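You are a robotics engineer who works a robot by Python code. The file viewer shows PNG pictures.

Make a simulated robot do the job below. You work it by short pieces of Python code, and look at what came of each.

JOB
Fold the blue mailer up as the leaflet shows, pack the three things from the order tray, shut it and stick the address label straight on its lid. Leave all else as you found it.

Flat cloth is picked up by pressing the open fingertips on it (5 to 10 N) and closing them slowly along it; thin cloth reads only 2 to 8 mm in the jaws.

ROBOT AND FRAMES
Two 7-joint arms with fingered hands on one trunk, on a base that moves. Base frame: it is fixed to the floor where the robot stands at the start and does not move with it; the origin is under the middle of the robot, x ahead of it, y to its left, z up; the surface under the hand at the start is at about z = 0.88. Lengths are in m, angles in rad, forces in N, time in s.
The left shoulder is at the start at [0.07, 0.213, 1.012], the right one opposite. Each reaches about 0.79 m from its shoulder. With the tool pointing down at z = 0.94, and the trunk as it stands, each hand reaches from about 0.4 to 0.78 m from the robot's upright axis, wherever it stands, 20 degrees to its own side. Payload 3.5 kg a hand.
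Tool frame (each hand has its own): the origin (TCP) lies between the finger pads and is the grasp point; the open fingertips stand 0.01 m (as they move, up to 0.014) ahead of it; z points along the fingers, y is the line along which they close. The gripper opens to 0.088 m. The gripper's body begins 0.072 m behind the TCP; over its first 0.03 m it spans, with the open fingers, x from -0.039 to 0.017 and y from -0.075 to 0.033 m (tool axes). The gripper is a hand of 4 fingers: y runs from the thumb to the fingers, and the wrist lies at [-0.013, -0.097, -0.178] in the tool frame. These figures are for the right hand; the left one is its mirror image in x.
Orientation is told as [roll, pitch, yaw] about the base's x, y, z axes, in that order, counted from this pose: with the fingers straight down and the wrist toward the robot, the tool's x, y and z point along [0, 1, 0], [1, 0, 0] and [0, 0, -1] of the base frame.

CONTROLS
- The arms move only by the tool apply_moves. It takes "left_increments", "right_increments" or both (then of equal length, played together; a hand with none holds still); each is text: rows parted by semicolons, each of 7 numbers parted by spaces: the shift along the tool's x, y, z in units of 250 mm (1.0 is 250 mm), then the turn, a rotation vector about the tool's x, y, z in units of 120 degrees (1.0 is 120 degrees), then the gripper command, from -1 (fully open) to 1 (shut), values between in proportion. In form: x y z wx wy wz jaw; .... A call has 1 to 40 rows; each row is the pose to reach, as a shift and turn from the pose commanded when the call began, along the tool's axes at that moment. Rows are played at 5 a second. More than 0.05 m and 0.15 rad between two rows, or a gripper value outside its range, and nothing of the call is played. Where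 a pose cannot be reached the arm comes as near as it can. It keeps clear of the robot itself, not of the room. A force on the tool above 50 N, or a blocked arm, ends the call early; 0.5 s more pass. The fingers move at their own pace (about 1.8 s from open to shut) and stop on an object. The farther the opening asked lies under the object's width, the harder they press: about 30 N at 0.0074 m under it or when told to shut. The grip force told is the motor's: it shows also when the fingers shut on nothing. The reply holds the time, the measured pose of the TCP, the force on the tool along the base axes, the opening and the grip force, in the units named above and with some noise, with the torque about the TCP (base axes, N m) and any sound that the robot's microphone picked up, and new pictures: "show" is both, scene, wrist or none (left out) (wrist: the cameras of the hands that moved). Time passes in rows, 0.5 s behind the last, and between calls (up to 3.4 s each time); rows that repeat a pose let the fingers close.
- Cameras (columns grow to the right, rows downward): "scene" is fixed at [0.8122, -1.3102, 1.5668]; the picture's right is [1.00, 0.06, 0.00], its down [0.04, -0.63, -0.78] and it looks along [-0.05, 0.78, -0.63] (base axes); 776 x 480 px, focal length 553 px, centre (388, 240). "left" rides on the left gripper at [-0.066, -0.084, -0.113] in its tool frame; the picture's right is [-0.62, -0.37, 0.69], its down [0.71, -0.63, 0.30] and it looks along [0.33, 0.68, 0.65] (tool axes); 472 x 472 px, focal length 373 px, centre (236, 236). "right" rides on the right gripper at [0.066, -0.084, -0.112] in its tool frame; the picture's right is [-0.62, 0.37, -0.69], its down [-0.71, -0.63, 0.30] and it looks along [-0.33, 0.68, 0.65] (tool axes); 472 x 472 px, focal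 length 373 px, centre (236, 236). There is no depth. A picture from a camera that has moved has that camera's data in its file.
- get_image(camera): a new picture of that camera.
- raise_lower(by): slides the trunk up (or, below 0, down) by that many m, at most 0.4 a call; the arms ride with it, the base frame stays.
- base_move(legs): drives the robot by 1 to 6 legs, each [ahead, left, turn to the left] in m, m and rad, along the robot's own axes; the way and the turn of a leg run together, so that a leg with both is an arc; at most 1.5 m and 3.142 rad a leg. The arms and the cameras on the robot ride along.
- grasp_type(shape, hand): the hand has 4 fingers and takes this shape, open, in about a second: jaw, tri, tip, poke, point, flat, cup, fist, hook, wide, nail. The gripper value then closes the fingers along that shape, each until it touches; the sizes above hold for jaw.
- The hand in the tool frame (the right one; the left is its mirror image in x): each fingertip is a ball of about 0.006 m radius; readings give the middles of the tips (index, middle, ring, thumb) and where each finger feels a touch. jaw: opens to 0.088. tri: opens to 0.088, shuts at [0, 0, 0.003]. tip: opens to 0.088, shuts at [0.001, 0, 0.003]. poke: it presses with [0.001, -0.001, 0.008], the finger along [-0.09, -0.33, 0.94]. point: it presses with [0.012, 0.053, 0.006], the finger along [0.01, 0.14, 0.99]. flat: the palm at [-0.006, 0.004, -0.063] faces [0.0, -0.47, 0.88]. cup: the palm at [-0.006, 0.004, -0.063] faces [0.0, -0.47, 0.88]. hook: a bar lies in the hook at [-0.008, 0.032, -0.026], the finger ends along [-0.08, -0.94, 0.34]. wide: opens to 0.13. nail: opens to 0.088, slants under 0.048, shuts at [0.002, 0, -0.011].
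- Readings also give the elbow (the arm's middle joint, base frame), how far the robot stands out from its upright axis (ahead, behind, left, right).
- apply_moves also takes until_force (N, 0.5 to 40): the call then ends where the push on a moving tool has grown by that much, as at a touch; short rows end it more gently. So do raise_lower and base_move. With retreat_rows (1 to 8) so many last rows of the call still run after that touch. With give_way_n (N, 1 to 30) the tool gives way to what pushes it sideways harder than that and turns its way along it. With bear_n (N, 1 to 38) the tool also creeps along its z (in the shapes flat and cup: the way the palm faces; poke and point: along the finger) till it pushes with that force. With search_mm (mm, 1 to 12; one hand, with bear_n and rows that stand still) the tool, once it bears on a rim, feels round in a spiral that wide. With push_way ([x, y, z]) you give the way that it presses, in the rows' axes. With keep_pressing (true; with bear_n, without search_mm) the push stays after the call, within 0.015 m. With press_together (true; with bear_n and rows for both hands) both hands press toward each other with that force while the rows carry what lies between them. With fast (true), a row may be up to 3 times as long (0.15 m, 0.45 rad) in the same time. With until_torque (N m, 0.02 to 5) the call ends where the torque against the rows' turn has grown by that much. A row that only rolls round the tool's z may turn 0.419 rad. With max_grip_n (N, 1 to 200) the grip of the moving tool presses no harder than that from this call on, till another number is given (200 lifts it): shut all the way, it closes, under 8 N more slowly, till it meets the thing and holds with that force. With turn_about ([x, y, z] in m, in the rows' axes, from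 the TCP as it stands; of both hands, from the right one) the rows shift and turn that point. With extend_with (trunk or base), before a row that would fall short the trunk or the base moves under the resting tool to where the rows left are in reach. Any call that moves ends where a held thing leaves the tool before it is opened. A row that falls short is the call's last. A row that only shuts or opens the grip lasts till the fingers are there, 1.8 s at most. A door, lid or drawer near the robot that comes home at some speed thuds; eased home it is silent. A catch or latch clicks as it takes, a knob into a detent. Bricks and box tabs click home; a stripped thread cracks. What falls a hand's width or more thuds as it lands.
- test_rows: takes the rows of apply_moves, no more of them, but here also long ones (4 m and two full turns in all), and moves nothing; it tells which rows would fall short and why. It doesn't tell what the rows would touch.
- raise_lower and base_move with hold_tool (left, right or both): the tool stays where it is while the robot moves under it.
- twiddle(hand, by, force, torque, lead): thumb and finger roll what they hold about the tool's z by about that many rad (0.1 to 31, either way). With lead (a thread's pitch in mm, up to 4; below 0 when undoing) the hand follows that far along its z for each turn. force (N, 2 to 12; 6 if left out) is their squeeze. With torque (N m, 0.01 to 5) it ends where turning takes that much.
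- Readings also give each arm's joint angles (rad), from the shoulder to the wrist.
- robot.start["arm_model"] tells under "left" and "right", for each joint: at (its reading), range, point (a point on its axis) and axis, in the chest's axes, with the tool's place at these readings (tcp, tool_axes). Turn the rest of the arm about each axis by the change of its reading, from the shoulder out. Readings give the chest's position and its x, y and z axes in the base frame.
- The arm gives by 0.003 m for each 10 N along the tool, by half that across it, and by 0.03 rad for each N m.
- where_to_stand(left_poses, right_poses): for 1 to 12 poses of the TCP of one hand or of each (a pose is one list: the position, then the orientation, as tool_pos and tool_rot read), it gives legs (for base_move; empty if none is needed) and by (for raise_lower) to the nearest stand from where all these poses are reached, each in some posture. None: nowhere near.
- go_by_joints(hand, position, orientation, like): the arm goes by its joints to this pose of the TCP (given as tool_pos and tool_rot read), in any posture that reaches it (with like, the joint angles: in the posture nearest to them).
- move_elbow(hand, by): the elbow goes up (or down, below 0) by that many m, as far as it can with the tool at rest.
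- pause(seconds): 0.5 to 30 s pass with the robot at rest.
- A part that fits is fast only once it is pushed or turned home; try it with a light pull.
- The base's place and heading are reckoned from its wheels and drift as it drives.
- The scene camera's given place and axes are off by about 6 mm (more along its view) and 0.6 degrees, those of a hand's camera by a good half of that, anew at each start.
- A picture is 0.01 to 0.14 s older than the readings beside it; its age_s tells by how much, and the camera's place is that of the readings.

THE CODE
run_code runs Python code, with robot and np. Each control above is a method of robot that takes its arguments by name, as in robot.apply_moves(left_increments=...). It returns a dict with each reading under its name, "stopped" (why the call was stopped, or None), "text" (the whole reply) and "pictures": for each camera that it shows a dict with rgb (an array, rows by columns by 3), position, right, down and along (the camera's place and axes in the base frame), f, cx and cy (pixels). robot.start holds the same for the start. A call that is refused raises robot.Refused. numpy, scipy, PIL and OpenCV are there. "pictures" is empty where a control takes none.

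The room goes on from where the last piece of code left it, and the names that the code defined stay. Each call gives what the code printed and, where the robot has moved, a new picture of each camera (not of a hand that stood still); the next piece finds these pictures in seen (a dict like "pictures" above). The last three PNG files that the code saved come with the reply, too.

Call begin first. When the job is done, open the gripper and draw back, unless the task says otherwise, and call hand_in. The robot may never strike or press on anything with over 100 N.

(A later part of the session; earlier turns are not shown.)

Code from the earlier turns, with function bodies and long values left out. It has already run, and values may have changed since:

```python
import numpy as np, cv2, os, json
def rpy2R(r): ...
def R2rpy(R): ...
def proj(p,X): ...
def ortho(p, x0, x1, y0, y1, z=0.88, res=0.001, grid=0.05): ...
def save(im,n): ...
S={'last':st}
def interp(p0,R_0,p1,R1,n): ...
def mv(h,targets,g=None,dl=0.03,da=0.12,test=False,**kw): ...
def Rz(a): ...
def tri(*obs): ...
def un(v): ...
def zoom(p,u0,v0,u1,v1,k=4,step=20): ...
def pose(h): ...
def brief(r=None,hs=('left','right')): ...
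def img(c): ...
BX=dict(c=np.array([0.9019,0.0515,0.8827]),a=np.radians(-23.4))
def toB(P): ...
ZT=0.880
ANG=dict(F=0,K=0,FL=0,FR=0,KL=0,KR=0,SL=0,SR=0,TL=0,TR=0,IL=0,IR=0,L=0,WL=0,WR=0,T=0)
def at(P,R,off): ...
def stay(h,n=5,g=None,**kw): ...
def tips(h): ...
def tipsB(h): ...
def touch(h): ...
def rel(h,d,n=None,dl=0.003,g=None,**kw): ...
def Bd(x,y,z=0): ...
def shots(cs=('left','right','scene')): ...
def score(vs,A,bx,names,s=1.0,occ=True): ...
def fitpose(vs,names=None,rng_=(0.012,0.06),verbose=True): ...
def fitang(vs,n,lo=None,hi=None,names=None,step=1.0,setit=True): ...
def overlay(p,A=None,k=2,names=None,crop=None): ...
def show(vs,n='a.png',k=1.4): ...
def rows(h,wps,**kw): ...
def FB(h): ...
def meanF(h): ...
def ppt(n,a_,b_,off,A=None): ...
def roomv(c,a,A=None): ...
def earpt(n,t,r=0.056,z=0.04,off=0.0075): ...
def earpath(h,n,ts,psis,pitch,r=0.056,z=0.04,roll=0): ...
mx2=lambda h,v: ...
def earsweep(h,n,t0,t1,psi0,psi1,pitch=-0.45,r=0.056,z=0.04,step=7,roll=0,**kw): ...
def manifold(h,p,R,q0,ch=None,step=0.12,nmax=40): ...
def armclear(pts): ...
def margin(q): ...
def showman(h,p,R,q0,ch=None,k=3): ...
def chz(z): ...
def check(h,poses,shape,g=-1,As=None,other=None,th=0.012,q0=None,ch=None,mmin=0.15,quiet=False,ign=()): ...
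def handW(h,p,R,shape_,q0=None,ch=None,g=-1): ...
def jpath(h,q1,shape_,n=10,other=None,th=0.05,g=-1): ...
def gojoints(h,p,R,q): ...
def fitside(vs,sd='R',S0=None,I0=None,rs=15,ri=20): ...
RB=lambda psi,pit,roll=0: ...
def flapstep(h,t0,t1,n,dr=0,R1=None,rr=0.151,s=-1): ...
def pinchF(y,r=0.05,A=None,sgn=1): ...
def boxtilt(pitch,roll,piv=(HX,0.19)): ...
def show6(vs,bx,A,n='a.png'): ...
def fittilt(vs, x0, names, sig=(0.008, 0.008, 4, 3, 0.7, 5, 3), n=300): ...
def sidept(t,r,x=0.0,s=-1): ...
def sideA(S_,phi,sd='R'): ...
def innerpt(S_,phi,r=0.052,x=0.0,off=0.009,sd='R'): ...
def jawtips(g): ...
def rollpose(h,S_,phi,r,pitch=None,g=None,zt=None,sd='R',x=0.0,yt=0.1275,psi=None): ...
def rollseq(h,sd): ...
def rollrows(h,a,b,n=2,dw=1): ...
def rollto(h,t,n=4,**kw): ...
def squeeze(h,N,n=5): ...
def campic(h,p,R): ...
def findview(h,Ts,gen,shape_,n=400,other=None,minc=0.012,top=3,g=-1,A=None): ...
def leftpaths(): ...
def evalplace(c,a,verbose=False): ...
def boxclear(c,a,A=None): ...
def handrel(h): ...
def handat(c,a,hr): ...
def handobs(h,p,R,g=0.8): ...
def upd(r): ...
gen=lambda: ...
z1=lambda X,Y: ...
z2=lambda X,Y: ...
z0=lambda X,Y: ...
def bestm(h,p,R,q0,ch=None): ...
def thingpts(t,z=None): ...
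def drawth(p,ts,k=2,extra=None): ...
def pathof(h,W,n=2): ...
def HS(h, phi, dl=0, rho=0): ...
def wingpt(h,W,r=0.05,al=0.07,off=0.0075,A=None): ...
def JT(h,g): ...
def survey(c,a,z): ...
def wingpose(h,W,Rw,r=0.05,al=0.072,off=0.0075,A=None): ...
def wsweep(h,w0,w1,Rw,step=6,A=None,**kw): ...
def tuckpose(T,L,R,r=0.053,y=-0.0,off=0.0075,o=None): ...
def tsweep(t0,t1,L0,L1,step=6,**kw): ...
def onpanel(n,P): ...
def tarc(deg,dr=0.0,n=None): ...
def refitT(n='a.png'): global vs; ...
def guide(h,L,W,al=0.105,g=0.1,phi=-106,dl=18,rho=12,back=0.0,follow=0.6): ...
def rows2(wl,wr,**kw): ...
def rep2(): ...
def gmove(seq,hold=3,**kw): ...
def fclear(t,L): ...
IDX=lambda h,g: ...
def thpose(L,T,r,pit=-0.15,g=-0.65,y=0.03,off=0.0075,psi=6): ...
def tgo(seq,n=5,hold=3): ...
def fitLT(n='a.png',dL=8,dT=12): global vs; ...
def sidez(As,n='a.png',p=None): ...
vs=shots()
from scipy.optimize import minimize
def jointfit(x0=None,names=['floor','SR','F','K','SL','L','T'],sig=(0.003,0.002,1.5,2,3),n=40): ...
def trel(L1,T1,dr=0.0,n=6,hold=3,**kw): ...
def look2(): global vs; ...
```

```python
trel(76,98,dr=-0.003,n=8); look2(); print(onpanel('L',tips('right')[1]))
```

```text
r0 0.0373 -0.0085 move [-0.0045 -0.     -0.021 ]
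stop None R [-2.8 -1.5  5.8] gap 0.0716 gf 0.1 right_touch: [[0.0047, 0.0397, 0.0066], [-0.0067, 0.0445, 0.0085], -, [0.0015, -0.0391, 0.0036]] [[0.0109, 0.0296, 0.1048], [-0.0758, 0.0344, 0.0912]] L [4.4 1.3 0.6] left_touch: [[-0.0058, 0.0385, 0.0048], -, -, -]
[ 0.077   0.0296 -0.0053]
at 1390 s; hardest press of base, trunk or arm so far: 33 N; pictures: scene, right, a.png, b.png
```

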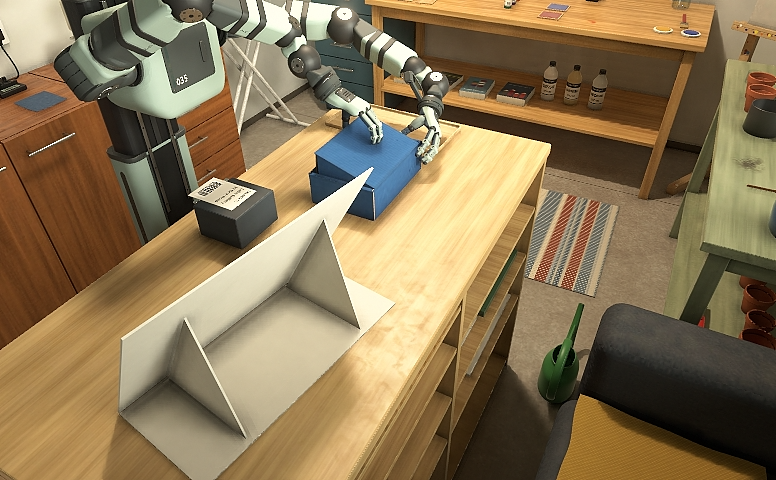

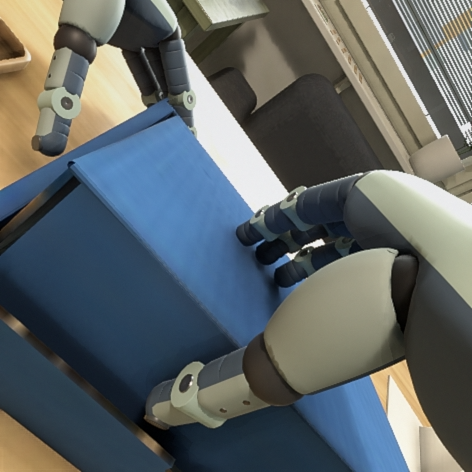

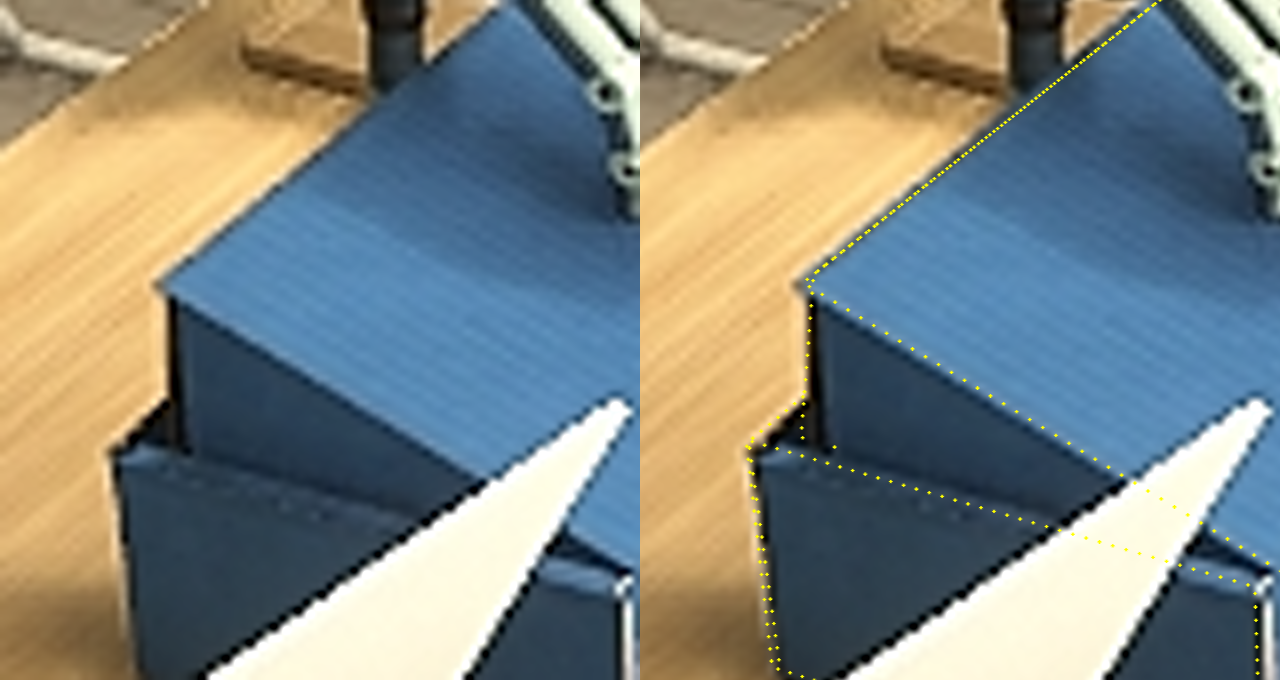

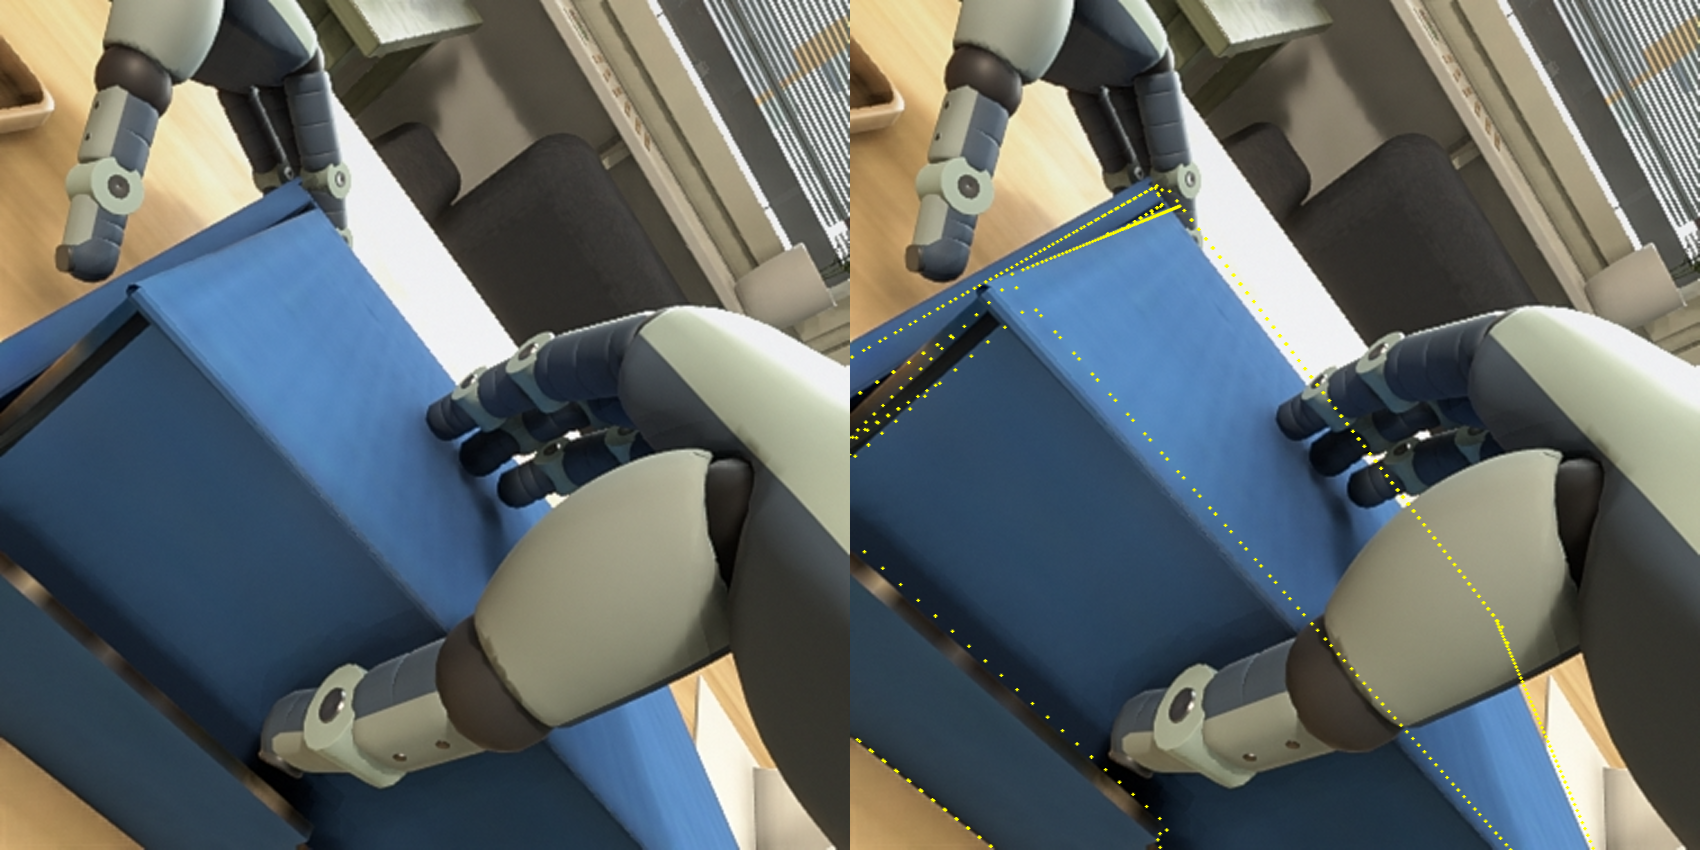

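```python
rel('right',Bd(-0.012,0,0.004),dl=0.002); stay('right',2); print(meanF('right'),touch('right'),meanF('left'))
rel('left',Bd(0.008,0.004,0),dl=0.004); rel('left',Bd(0.0,0.04,0.03),dl=0.01)
rel('right',Bd(-0.018,0,0.008),dl=0.003); stay('right',3); print(meanF('right'),touch('right'),tipsB('right'))
vs=shots(); ANG.update(K=87,L=73,T=95); fitpose(vs,['floor','SR','F','K','SL'],rng_=(0.004,0.02)); fitang(vs,'K',82,93); fitang(vs,'L',64,82,names=['L']); show(vs)
```

```text
[ 1.5 -0.3  2.4] right_touch: [[0.0052, 0.0386, 0.0066], [-0.0075, 0.0431, 0.0088], -, [-0.0008, -0.0354, 0.0048]] [-0.  -0.1 -0.1]
[0.4 0.1 0.1] None [[-0.0129  0.0437  0.1111]
 [-0.0108  0.0287  0.1112]
 [-0.0115  0.0152  0.1142]
 [-0.096   0.0331  0.0988]]
box [0.7204 0.0569 0.88  ] a=2.28 score 264
K=90.0 (120/76); L=70.5 (175/125);
at 1404 s; hardest press of base, trunk or arm so far: 33 N; pictures: scene, right, left, a.png
```

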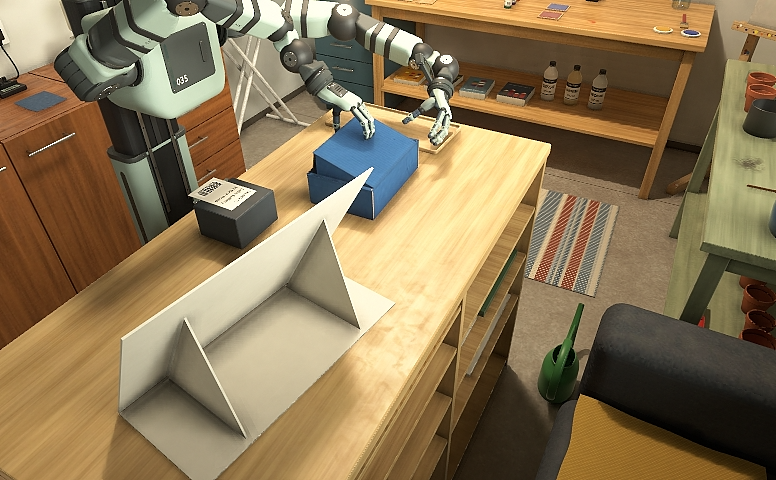

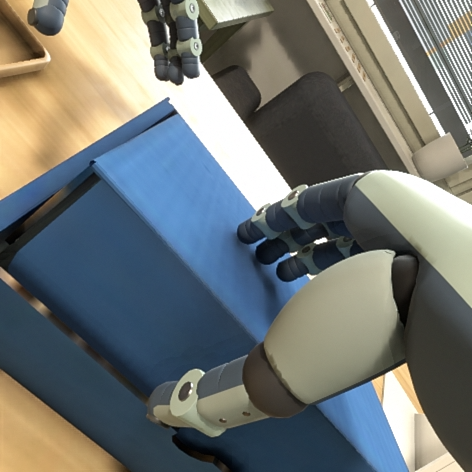

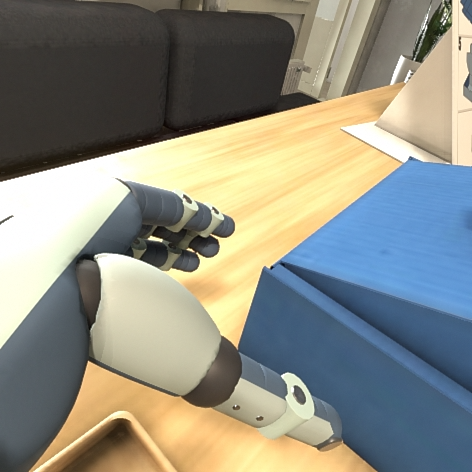

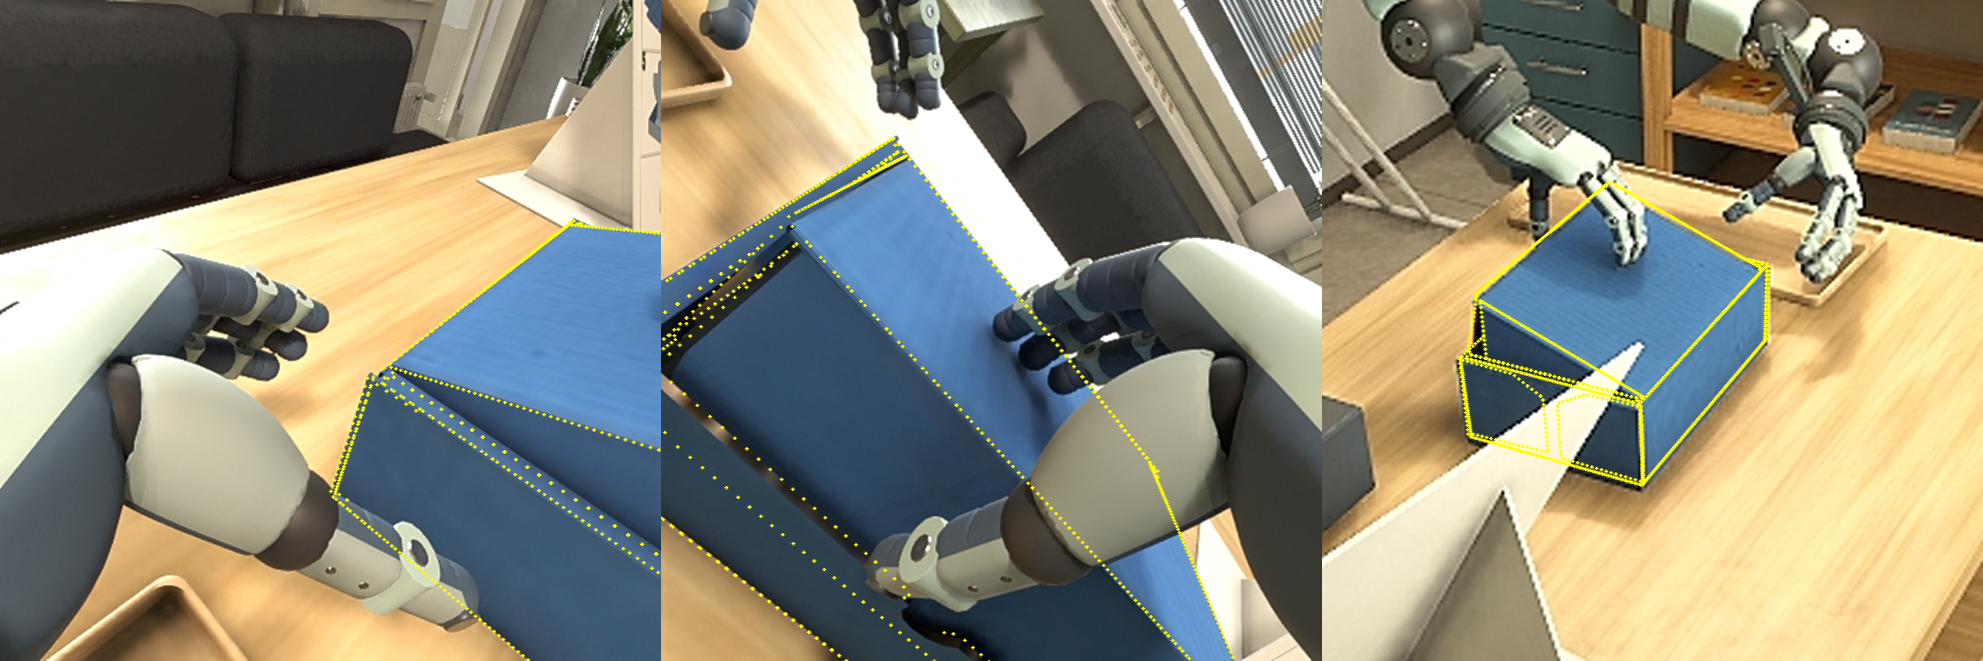

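```python
ANG.update(F=85,T=94)
Rt=RB(4,-0.1); fm=jawtips(-0.65)[0]
def lidpose(L,al=0.125,y=-0.005,off=0.0078): return at(ppt('L',al,y,-off,{'L':L}),Rt,fm)
p,R=pose('right'); W=[(p+Bd(-0.005,0,0.012),R),lidpose(66)]
if check('right',W+[lidpose(90)],'jaw',g=-0.65,quiet=True):
    mv('right',W,dl=0.01)
    rows('right',[lidpose(L) for L in np.linspace(68,84,9)]+[lidpose(84)]*3); print(meanF('right'),touch('right'),tipsB('right')[1])
    rows('right',[lidpose(L) for L in np.linspace(84.7,94,14)]+[lidpose(94)]*2,until_force=8); print(S['last']['stopped'],FB('right'),tipsB('right')[1])
    stay('right',4); print(meanF('right'),touch('right'),tipsB('right')[1])
    ANG.update(L=90,T=88); vs=shots(); fitang(vs,'L',82,96,names=['L']); show(vs)
```

```text
[0.8 0.3 1.5] right_touch: [-, [-0.0073, 0.0432, 0.0104], -, -] [-0.0474 -0.0069  0.097 ]
stopped in row 15 (right hand): the force on the tool changed by as much as was asked; the commanded pose now lies on the row's line, as far along as the tool got [0.2 0.4 2.6] [-0.0501 -0.005   0.078 ]
[-0.4  0.8  3. ] right_touch: [-, [-0.0076, 0.0428, 0.009], -, -] [-0.0509 -0.0047  0.0785]
L=91.2 (179/145);
at 1419 s; hardest press of base, trunk or arm so far: 33 N; pictures: scene, right, a.png
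```

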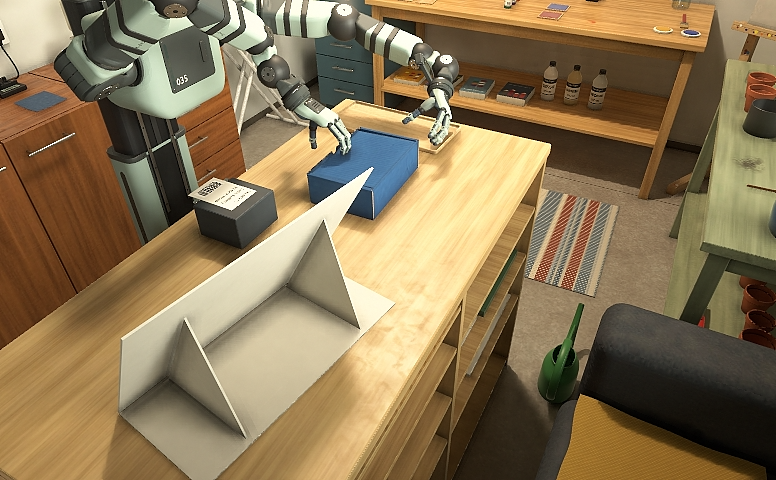

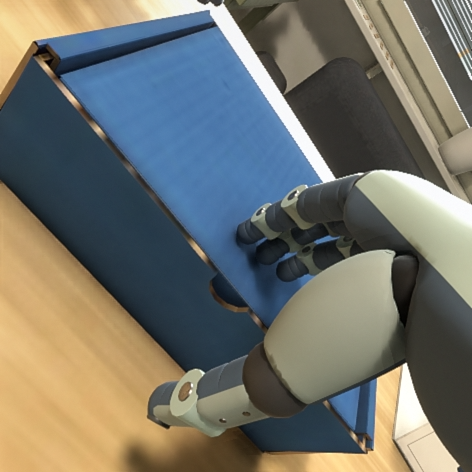

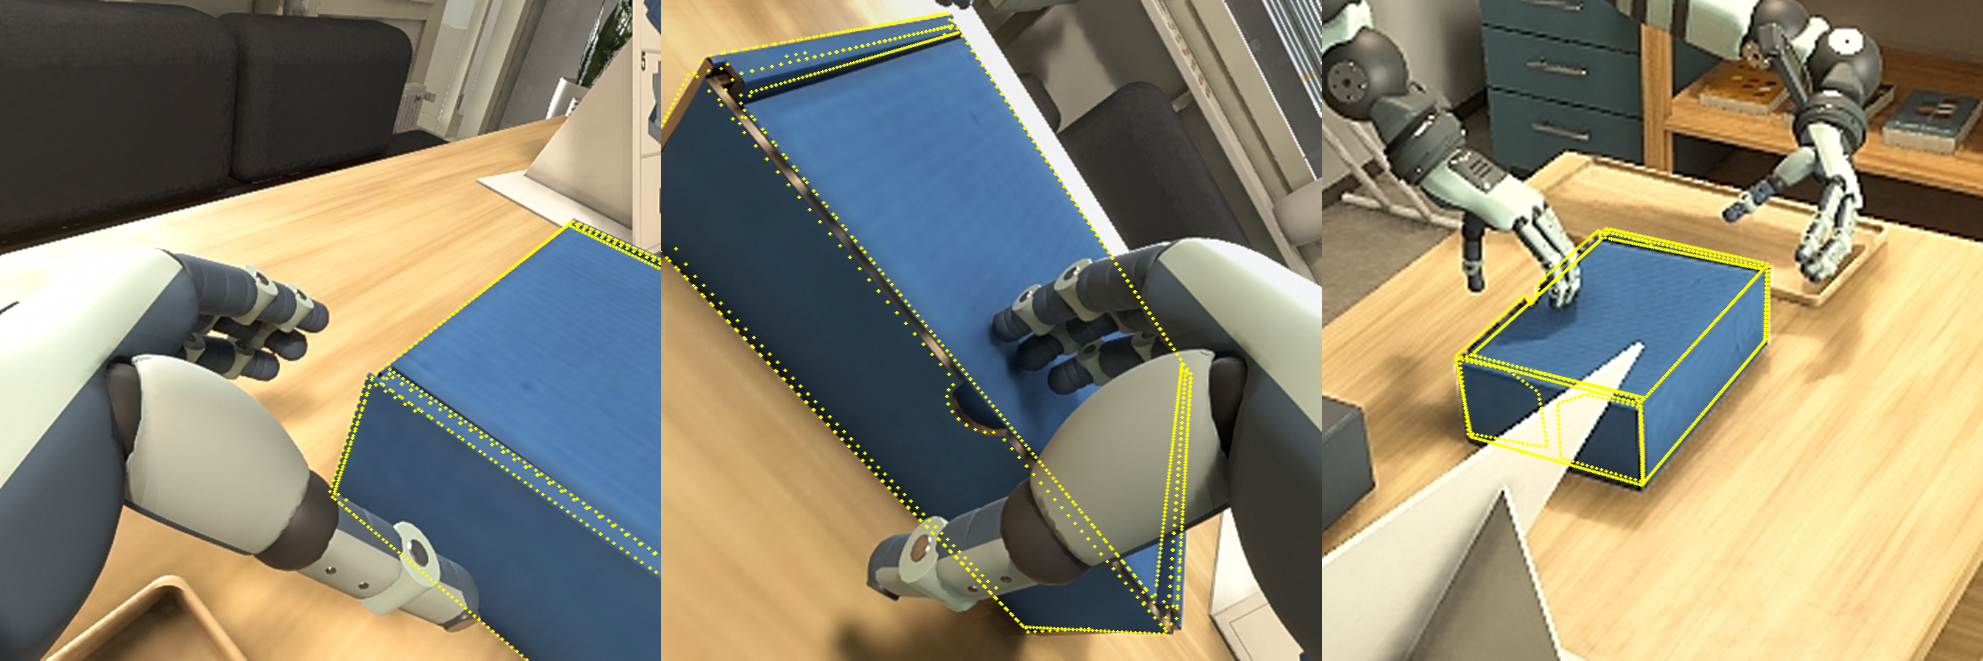

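```python
rel('right',[0,0,0.03],dl=0.005); upd(robot.pause(seconds=5))
p,R=pose('right'); mv('right',[(p+Bd(-0.02,-0.02,0.05),R)],dl=0.015)
vs=shots(); fitpose(vs,['floor','SR','F','K','SL','L'],rng_=(0.004,0.02)); fitang(vs,'F',82,93); fitang(vs,'K',82,93); fitang(vs,'L',82,96,names=['L']); show(vs); brief()
```

```text
box [0.7205 0.0569 0.88  ] a=2.03 score 584
F=90.0 (99/89); K=90.2 (131/92); L=90.8 (206/163); t=1430.3 stop=None
 L p=[0.7767, 0.2094, 0.9648] rpy=[-1.05, 0.003, -0.457] F=[-0.2, -1.0, 0.2] gap=0.0809 gf=0.2 q=[1.52, 0.6, 1.12, 0.68, -0.09, -1.18, -0.44]
 R p=[0.6117, 0.0337, 1.0365] rpy=[0.0, -0.112, 0.108] F=[0.1, 0.1, -0.1] gap=0.0712 gf=0.0 q=[2.45, 0.07, 1.1, 2.05, 1.03, 0.12, 0.28]
at 1433 s; hardest press of base, trunk or arm so far: 33 N; pictures: scene, right, a.png
```

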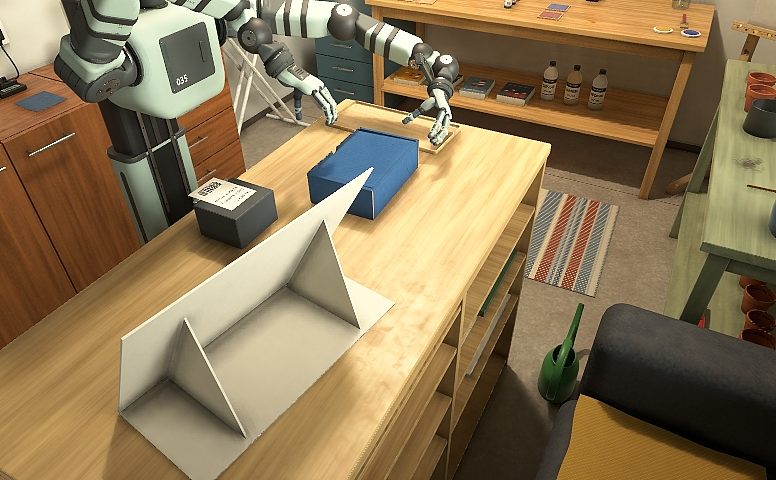

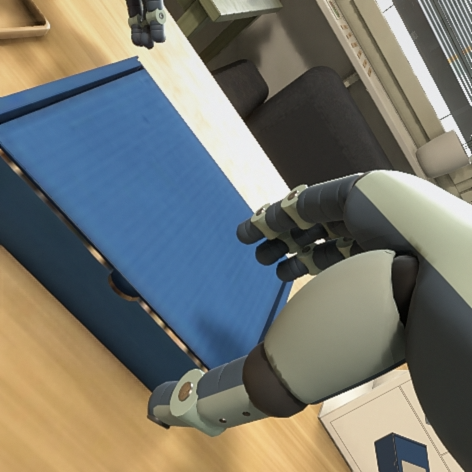

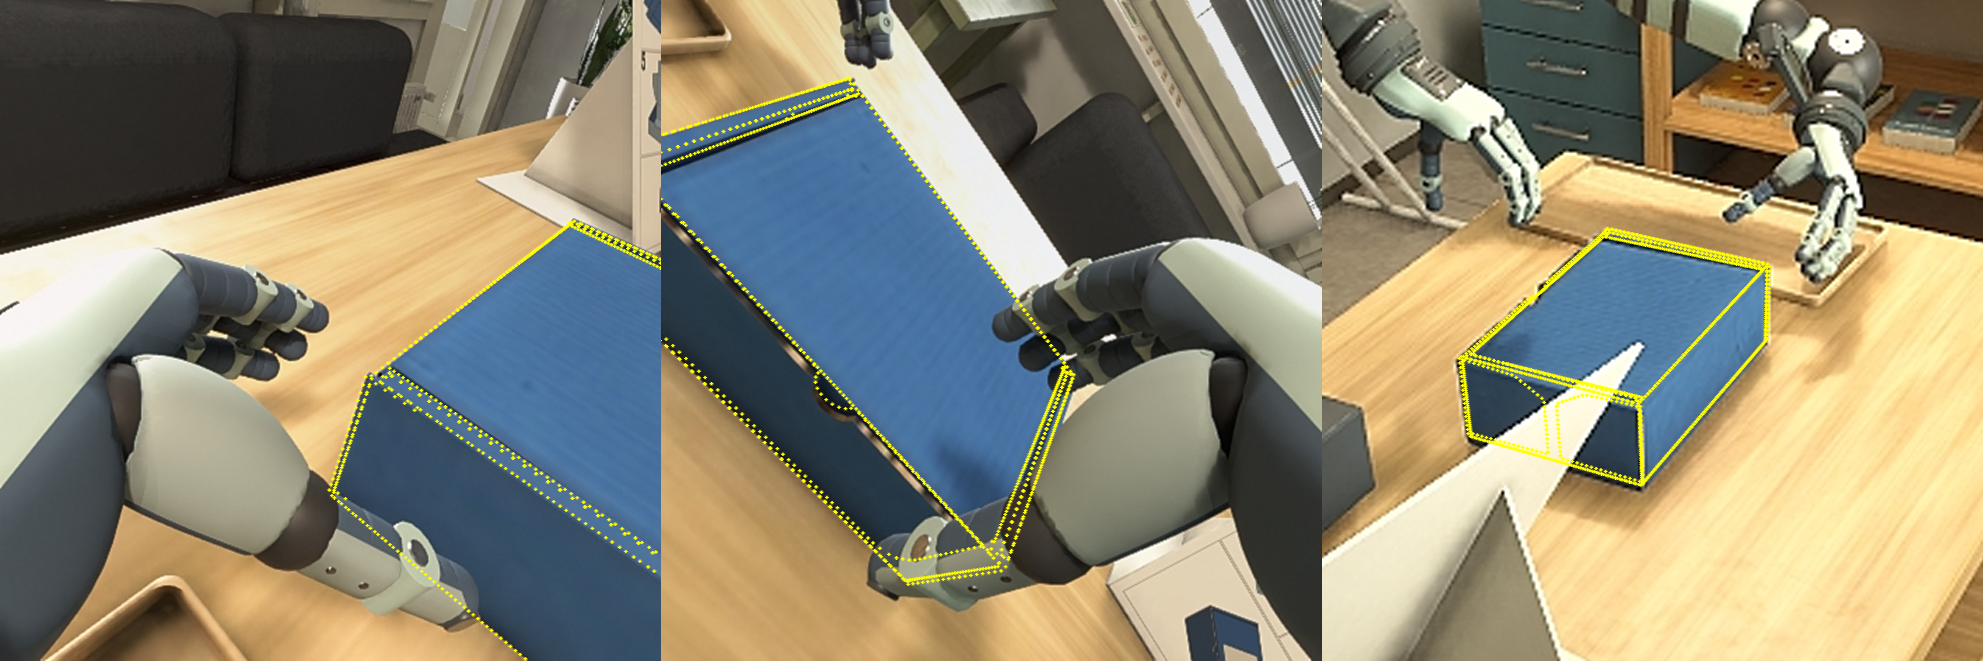

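```python
ANG.update(F=88,T=88,WL=90,WR=90)
p,R=pose('left'); W=[(p+Bd(-0.03,0.04,0.07),R),(np.array([0.68,0.30,1.08]),RB(-45,0.0))]
if check('left',pathof('left',W,3),'jaw',quiet=True): mv('left',W,dl=0.025)
S00=np.array([0.772,-0.232,0.88]); eR=un(np.array([0.711,-0.648,0.88])-S00); eU=un(np.array([0.923,-0.254,1.144])-S00)
Ts=[S00+eR*a+eU*b for a,b in[(0.0,0.0),(0.24,0.0),(0.24,0.12),(0,0.12)]]
rng=np.random.default_rng(1)
def gen(): return np.array([0.62,-0.27,1.05])+rng.uniform(-1,1,3)*[0.08,0.12,0.05],rpy2R(np.array([-0.2,-0.3,-0.5])+rng.uniform(-1,1,3)*[0.5,0.6,0.7])
vw=findview('right',Ts,gen,'jaw',n=1500,minc=0.03,top=5,g=-0.65)
```

```text
dq 0.50 [-0.125 -0.233  0.154] [-0.58 -0.08 -0.13] [[132.0, 156.0], [189.0, 321.0], [276.0, 298.0], [258.0, 128.0]] clear 0.071
dq 0.53 [-0.086 -0.218  0.19 ] [-0.65 -0.15 -0.  ] [[61.0, 210.0], [120.0, 379.0], [214.0, 354.0], [194.0, 188.0]] clear 0.103
dq 0.63 [-0.104 -0.294  0.178] [-0.63 -0.15 -0.15] [[35.0, 100.0], [127.0, 305.0], [226.0, 276.0], [192.0, 70.0]] clear 0.092
dq 0.73 [-0.095 -0.266  0.164] [-0.06 -0.15 -0.82] [[37.0, 182.0], [231.0, 241.0], [290.0, 165.0], [115.0, 43.0]] clear 0.078
dq 0.79 [-0.037 -0.322  0.123] [-0.66 -0.14 -0.11] [[32.0, 118.0], [136.0, 362.0], [255.0, 328.0], [244.0, 85.0]] clear 0.047
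at 1440 s; hardest press of base, trunk or arm so far: 33 N; pictures: scene, left
```

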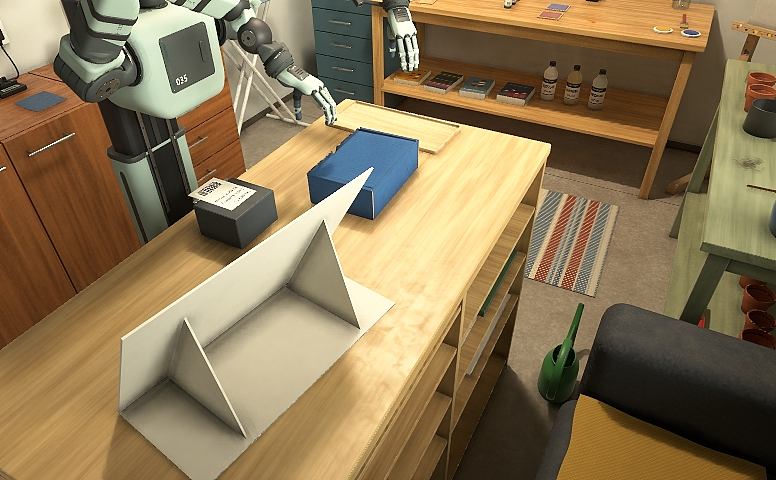

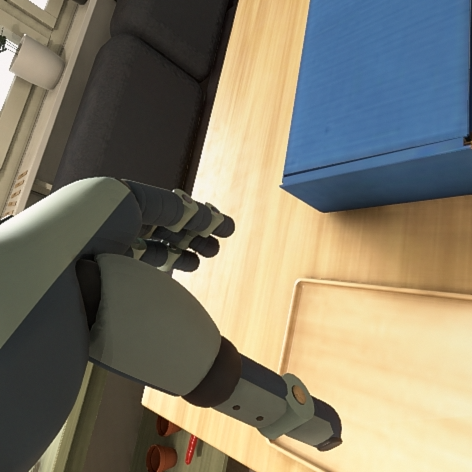

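```python
v=vw[2]; p,R=pose('right'); W=[(np.array([0.61,-0.06,1.07]),R),(v[1],v[2])]
def leafimg(p,a0=-0.01,a1=0.43,b0=-0.01,b1=0.31,res=0.0003):
    A_,B_=np.meshgrid(np.arange(a0,a1,res),np.arange(b1,b0,-res)); P=S00+A_[...,None]*eR+B_[...,None]*eU
    uv=proj(p,P).astype(np.float32); return cv2.remap(p['rgb'],uv[...,0],uv[...,1],cv2.INTER_CUBIC)
if check('right',pathof('right',W,4),'jaw',g=-0.65,quiet=True):
    mv('right',W,dl=0.025); stay('right',2); LV=[img('right')]; save(leafimg(LV[0]),'a.png'); brief(hs=('right',))
```

```text
t=1445.9 stop=None
 R p=[0.6262, -0.2416, 1.0587] rpy=[-0.627, -0.154, -0.141] F=[-1.0, -0.1, -0.9] gap=0.0712 gf=0.0 q=[2.62, 0.15, 0.62, 2.19, 1.26, 0.12, 0.05]
  > left_mean force: [-0.13, -0.18, -0.01]
  > right_mean force: [-0.02, -0.16, 0.2]
at 1447 s; hardest press of base, trunk or arm so far: 33 N; pictures: scene, right, a.png
```

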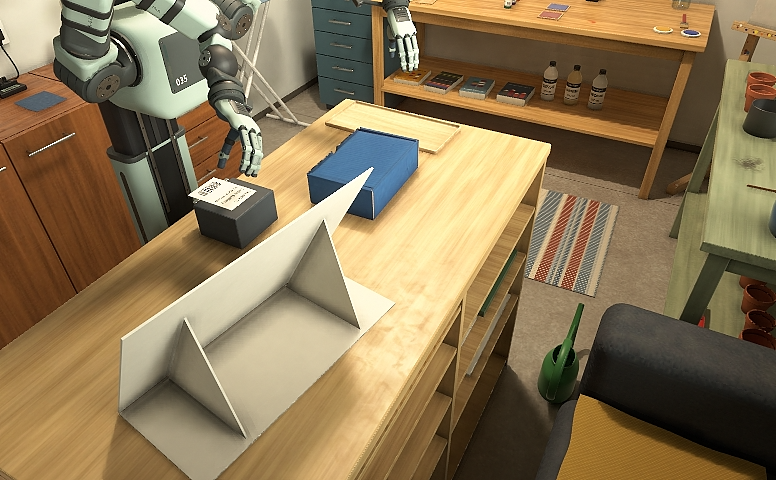

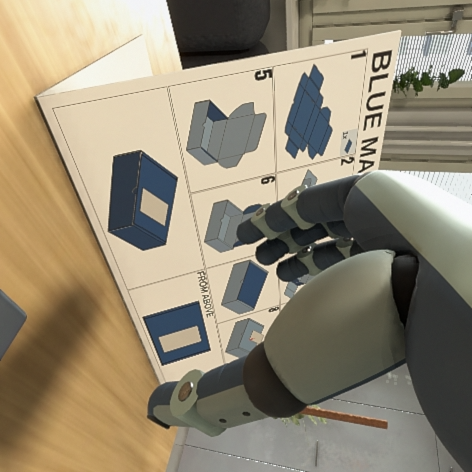

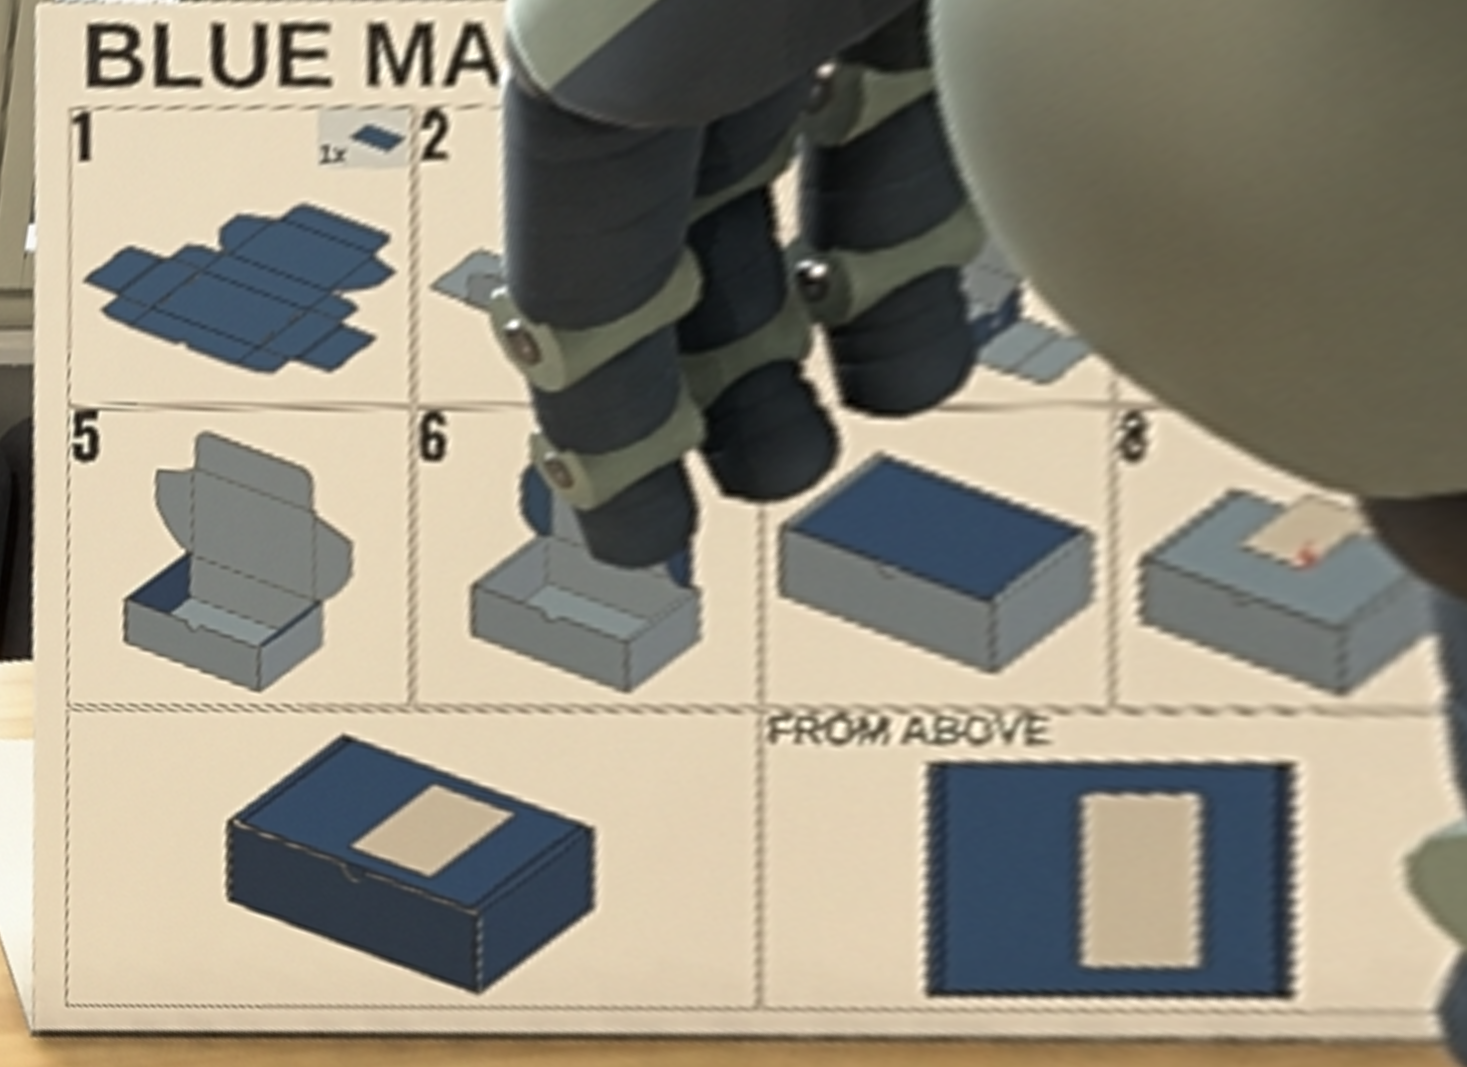

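```python
Ts=[[0.478,-0.246,0.953],[0.478,-0.169,0.953],[0.594,-0.246,0.953],[0.594,-0.169,0.953]]
def genA(): return np.array([0.56,-0.25,1.04])+rng.uniform(-1,1,3)*[0.08,0.12,0.06],rpy2R(np.array([0.0,0.3,0.2])+rng.uniform(-1,1,3)*[0.8,0.6,1.0])
vwA=findview('right',Ts,genA,'jaw',n=2500,minc=0.03,top=0,g=-0.65)
for o in vwA[:14]: print('%.2f'%o[0],np.round(o[1],3),np.round(R2rpy(o[2]),2),'cam',np.round(campic('right',o[1],o[2])['position'],3),'%.3f'%o[4])
Ts2=[[0.478,-0.169,0.953],[0.478,-0.246,0.953],[0.594,-0.169,0.953],[0.514,-0.148,0.89]]
def genB(): return np.array([0.54,-0.03,1.0])+rng.uniform(-1,1,3)*[0.07,0.1,0.05],rpy2R(np.array([-0.3,0.0,-0.9])+rng.uniform(-1,1,3)*[0.8,0.7,0.9])
vwB=findview('left',Ts2,genB,'jaw',n=2500,minc=0.025,top=0)
print()
for o in vwB[:12]: print('%.2f'%o[0],np.round(o[1],3),np.round(R2rpy(o[2]),2),'cam',np.round(campic('left',o[1],o[2])['position'],3),'%.3f'%o[4])
```

```text
0.80 [ 0.557 -0.139  1.033] [-0.29  0.49 -0.16] cam [ 0.541 -0.04   1.151] 0.051
0.86 [ 0.578 -0.13   1.072] [-0.38  0.37 -0.25] cam [ 0.556 -0.018  1.177] 0.094
0.90 [ 0.529 -0.159  1.021] [-0.43  0.39 -0.73] cam [ 0.564 -0.046  1.121] 0.041
0.92 [ 0.522 -0.21   1.024] [-0.19  0.63 -0.72] cam [ 0.571 -0.138  1.152] 0.037
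0.96 [ 0.485 -0.184  1.03 ] [-0.35  0.69 -0.61] cam [ 0.532 -0.095  1.147] 0.040
0.97 [ 0.502 -0.229  1.038] [-0.17  0.67 -0.38] cam [ 0.53  -0.15   1.169] 0.050
1.02 [ 0.54  -0.213  1.049] [-0.18  0.65 -0.7 ] cam [ 0.59  -0.144  1.179] 0.062
1.04 [ 0.502 -0.147  1.054] [-0.56  0.54 -0.6 ] cam [ 0.533 -0.029  1.148] 0.068
1.07 [ 0.516 -0.183  1.048] [-0.45  0.63  0.48] cam [ 0.444 -0.099  1.156] 0.060
1.14 [ 0.594 -0.219  1.09 ] [ 0.37  0.66 -0.51] cam [ 0.614 -0.206  1.243] 0.096
1.21 [ 0.521 -0.254  1.045] [-0.01  0.85 -0.61] cam [ 0.582 -0.215  1.181] 0.052
1.23 [ 0.527 -0.203  1.044] [-0.75  0.84  0.64] cam [ 0.429 -0.121  1.131] 0.050
1.25 [ 0.508 -0.248  1.026] [-0.17  0.83  0.14] cam [ 0.512 -0.163  1.155] 0.033
1.28 [ 0.608 -0.183  1.056] [-0.08  0.68 -0.25] cam [ 0.627 -0.111  1.191] 0.069

0.73 [0.539 0.069 1.002] [-0.34  0.14 -1.62] cam [0.518 0.136 1.141] 0.083
0.75 [0.533 0.047 1.03 ] [-0.36  0.06 -1.23] cam [0.487 0.111 1.165] 0.089
0.79 [0.584 0.012 1.045] [-0.3  -0.13 -1.38] cam [0.535 0.104 1.161] 0.085
0.82 [0.539 0.029 1.005] [-0.49 -0.11 -1.25] cam [0.503 0.121 1.126] 0.075
0.84 [0.534 0.037 0.975] [-0.47 -0.15 -1.23] cam [0.493 0.131 1.092] 0.066
0.85 [0.557 0.034 1.03 ] [-0.03 -0.32 -1.41] cam [0.477 0.138 1.114] 0.097
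0.86 [0.597 0.022 1.003] [-0.44 -0.04 -1.17] cam [0.552 0.099 1.13 ] 0.031
0.87 [0.495 0.023 1.039] [ 0.02 -0.21 -1.71] cam [0.442 0.137 1.13 ] 0.141
0.87 [0.576 0.055 1.017] [-0.34  0.06 -1.69] cam [0.561 0.133 1.151] 0.064
0.88 [0.472 0.059 0.952] [-0.45 -0.21 -1.34] cam [0.437 0.163 1.063] 0.055
0.89 [0.582 0.059 1.017] [ 0.31 -0.03 -1.76] cam [0.503 0.162 1.103] 0.070
0.90 [0.485 0.045 0.965] [-0.53 -0.07 -1.15] cam [0.448 0.13  1.09 ] 0.068
at 1451 s; hardest press of base, trunk or arm so far: 33 N; pictures: none, as the robot has not moved
```

```python
DV=[]
for i in (0,5,11):
    v=vwA[i]; p,R=pose('right'); W=[((p+v[1])/2+[0,0,0.02],interp(p,R,v[1],v[2],2)[0][1]),(v[1],v[2])]
    if check('right',pathof('right',W,3),'jaw',g=-0.65,quiet=True,mmin=0.2):
        mv('right',W,dl=0.025); stay('right',2); DV.append(img('right')); print(i,np.round(S['last']['right_joint angles'],2))
save(np.hstack([cv2.resize(t['rgb'],None,fx=1.4,fy=1.4,interpolation=cv2.INTER_CUBIC) for t in DV]),'a.png')
```

```text
0 [ 2.55  0.25  0.81  1.95  1.12 -0.57 -0.13]
5 [ 2.7   0.63  0.64  2.09  1.22 -0.68 -0.17]
11 [ 2.69  0.16  0.78  2.26  1.12 -0.38 -1.05]
at 1466 s; hardest press of base, trunk or arm so far: 33 N; pictures: scene, right, a.png
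```

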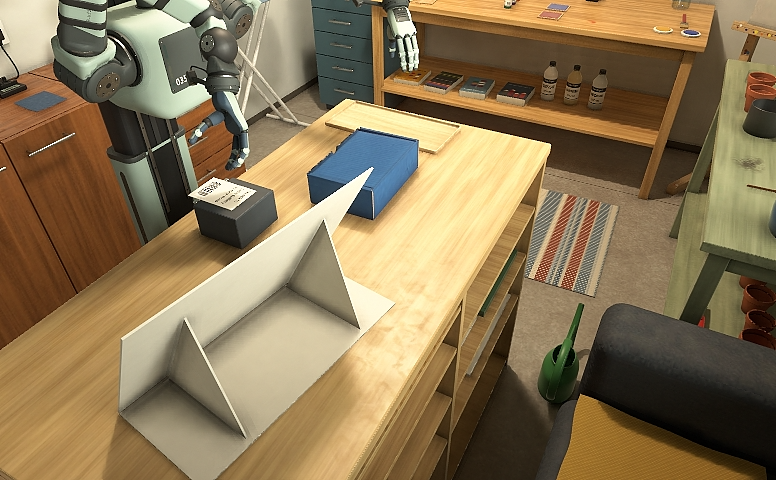

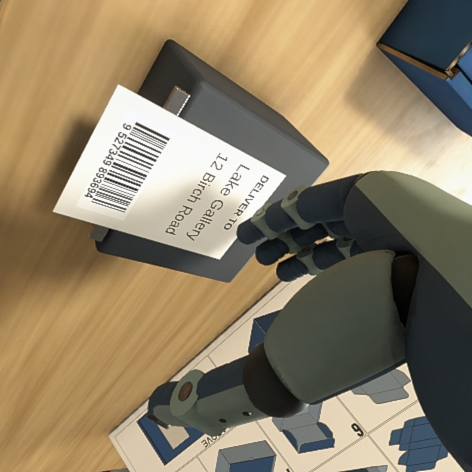

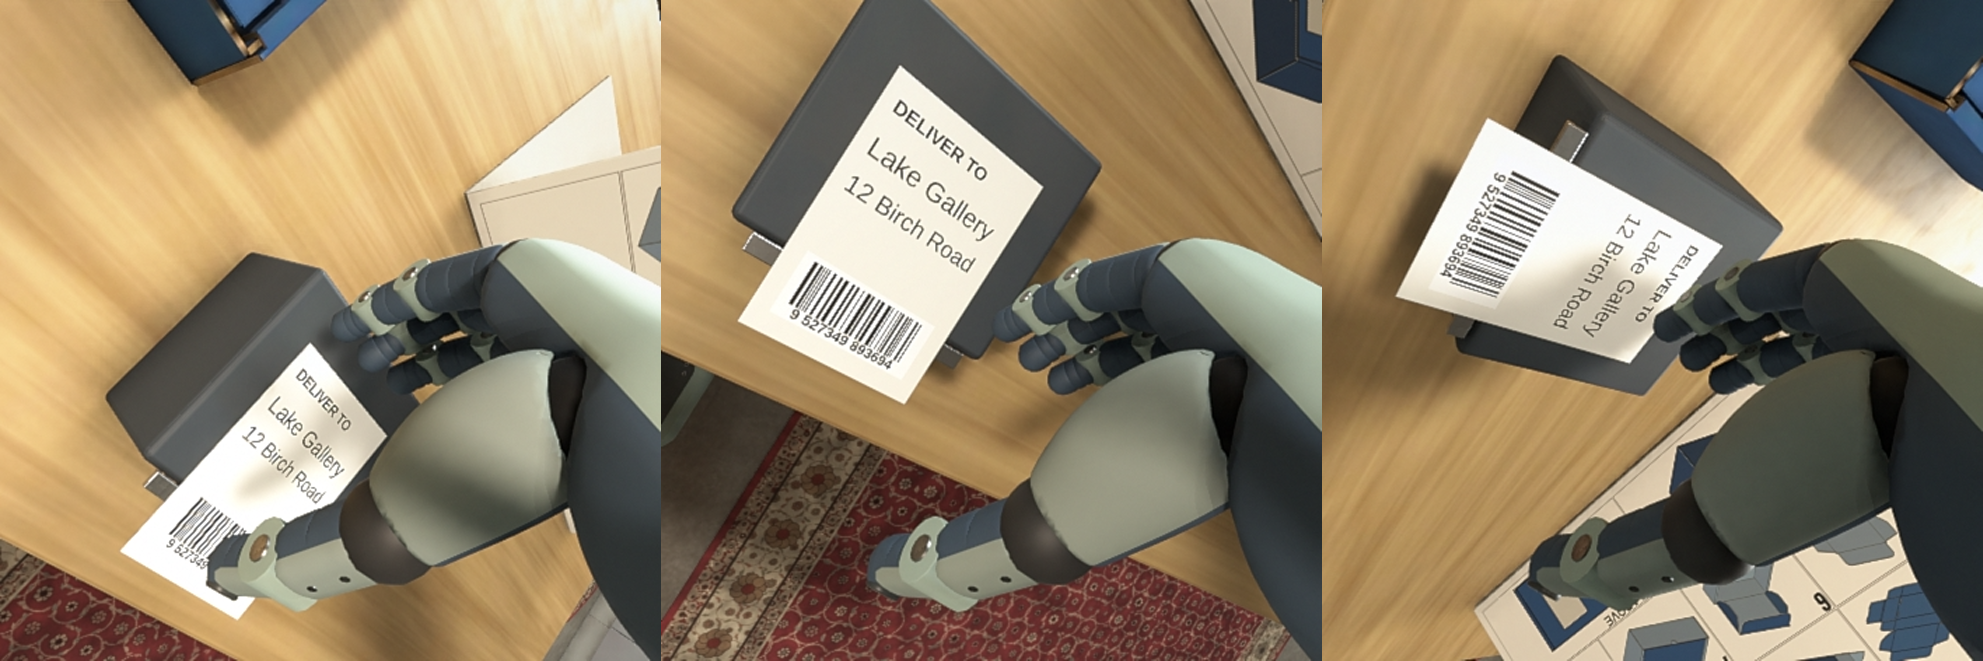

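```python
def m14(i,X,Y): return (DV[i],(X-661*i+0.0)/1.4-0.5,(Y+0.0)/1.4-0.5)
def subpix(o):
    g=cv2.cvtColor(o[0]['rgb'],cv2.COLOR_RGB2GRAY).astype(np.float32); c=np.array([[[o[1],o[2]]]],np.float32)
    cv2.cornerSubPix(g,c,(4,4),(-1,-1),(3,40,0.01)); c=c[0,0]
    return (o[0],float(c[0]),float(c[1])) if np.hypot(c[0]-o[1],c[1]-o[2])<2 else o
LC={}
for n,o in {'FL':[m14(0,120,551),m14(1,738,321),m14(2,1487,118)],'FR':[m14(0,237,619),m14(1,905,404),m14(2,1395,296)],'BL':[m14(0,309,343),m14(1,900,65),m14(2,1722,246)],'BR':[m14(1,1043,187),m14(2,1628,363)]}.items():
    X,e=tri(*[subpix(t) for t in o]); LC[n]=X; print(n,np.round(X,4),e)
print('len',np.linalg.norm(LC['BL']-LC['FL']),np.linalg.norm(LC['BR']-LC['FR']),'wid',np.linalg.norm(LC['FL']-LC['FR']),np.linalg.norm(LC['BL']-LC['BR']))
save(np.hstack([zoom(DV[0],70,310,160,400,k=7,step=10),zoom(DV[1],30,130,120,220,k=7,step=10),zoom(DV[2],130,55,220,145,k=7,step=10)]),'a.png')
save(np.hstack([ortho(DV[i],0.45,0.65,-0.29,-0.12,z=0.953,res=0.0003,grid=0.02) for i in range(3)]),'b.png')
```

```text
FL [ 0.4786 -0.1686  0.9553] [[-0.2, -0.4], [-0.0, 0.8], [0.6, 0.3]]
FR [ 0.4785 -0.2451  0.9552] [[-0.3, -0.4], [0.0, 0.7], [0.6, 0.3]]
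BL [ 0.5932 -0.1685  0.9554] [[0.1, -0.4], [-0.1, 0.9], [0.3, 0.1]]
BR [ 0.5939 -0.2457  0.9544] [[0.3, 0.4], [0.3, -0.3]]
len 0.11456855024488566 0.11539485081540225 wid 0.07652055419256619 0.07716361202535565
at 1466 s; hardest press of base, trunk or arm so far: 33 N; pictures: a.png, b.png
```

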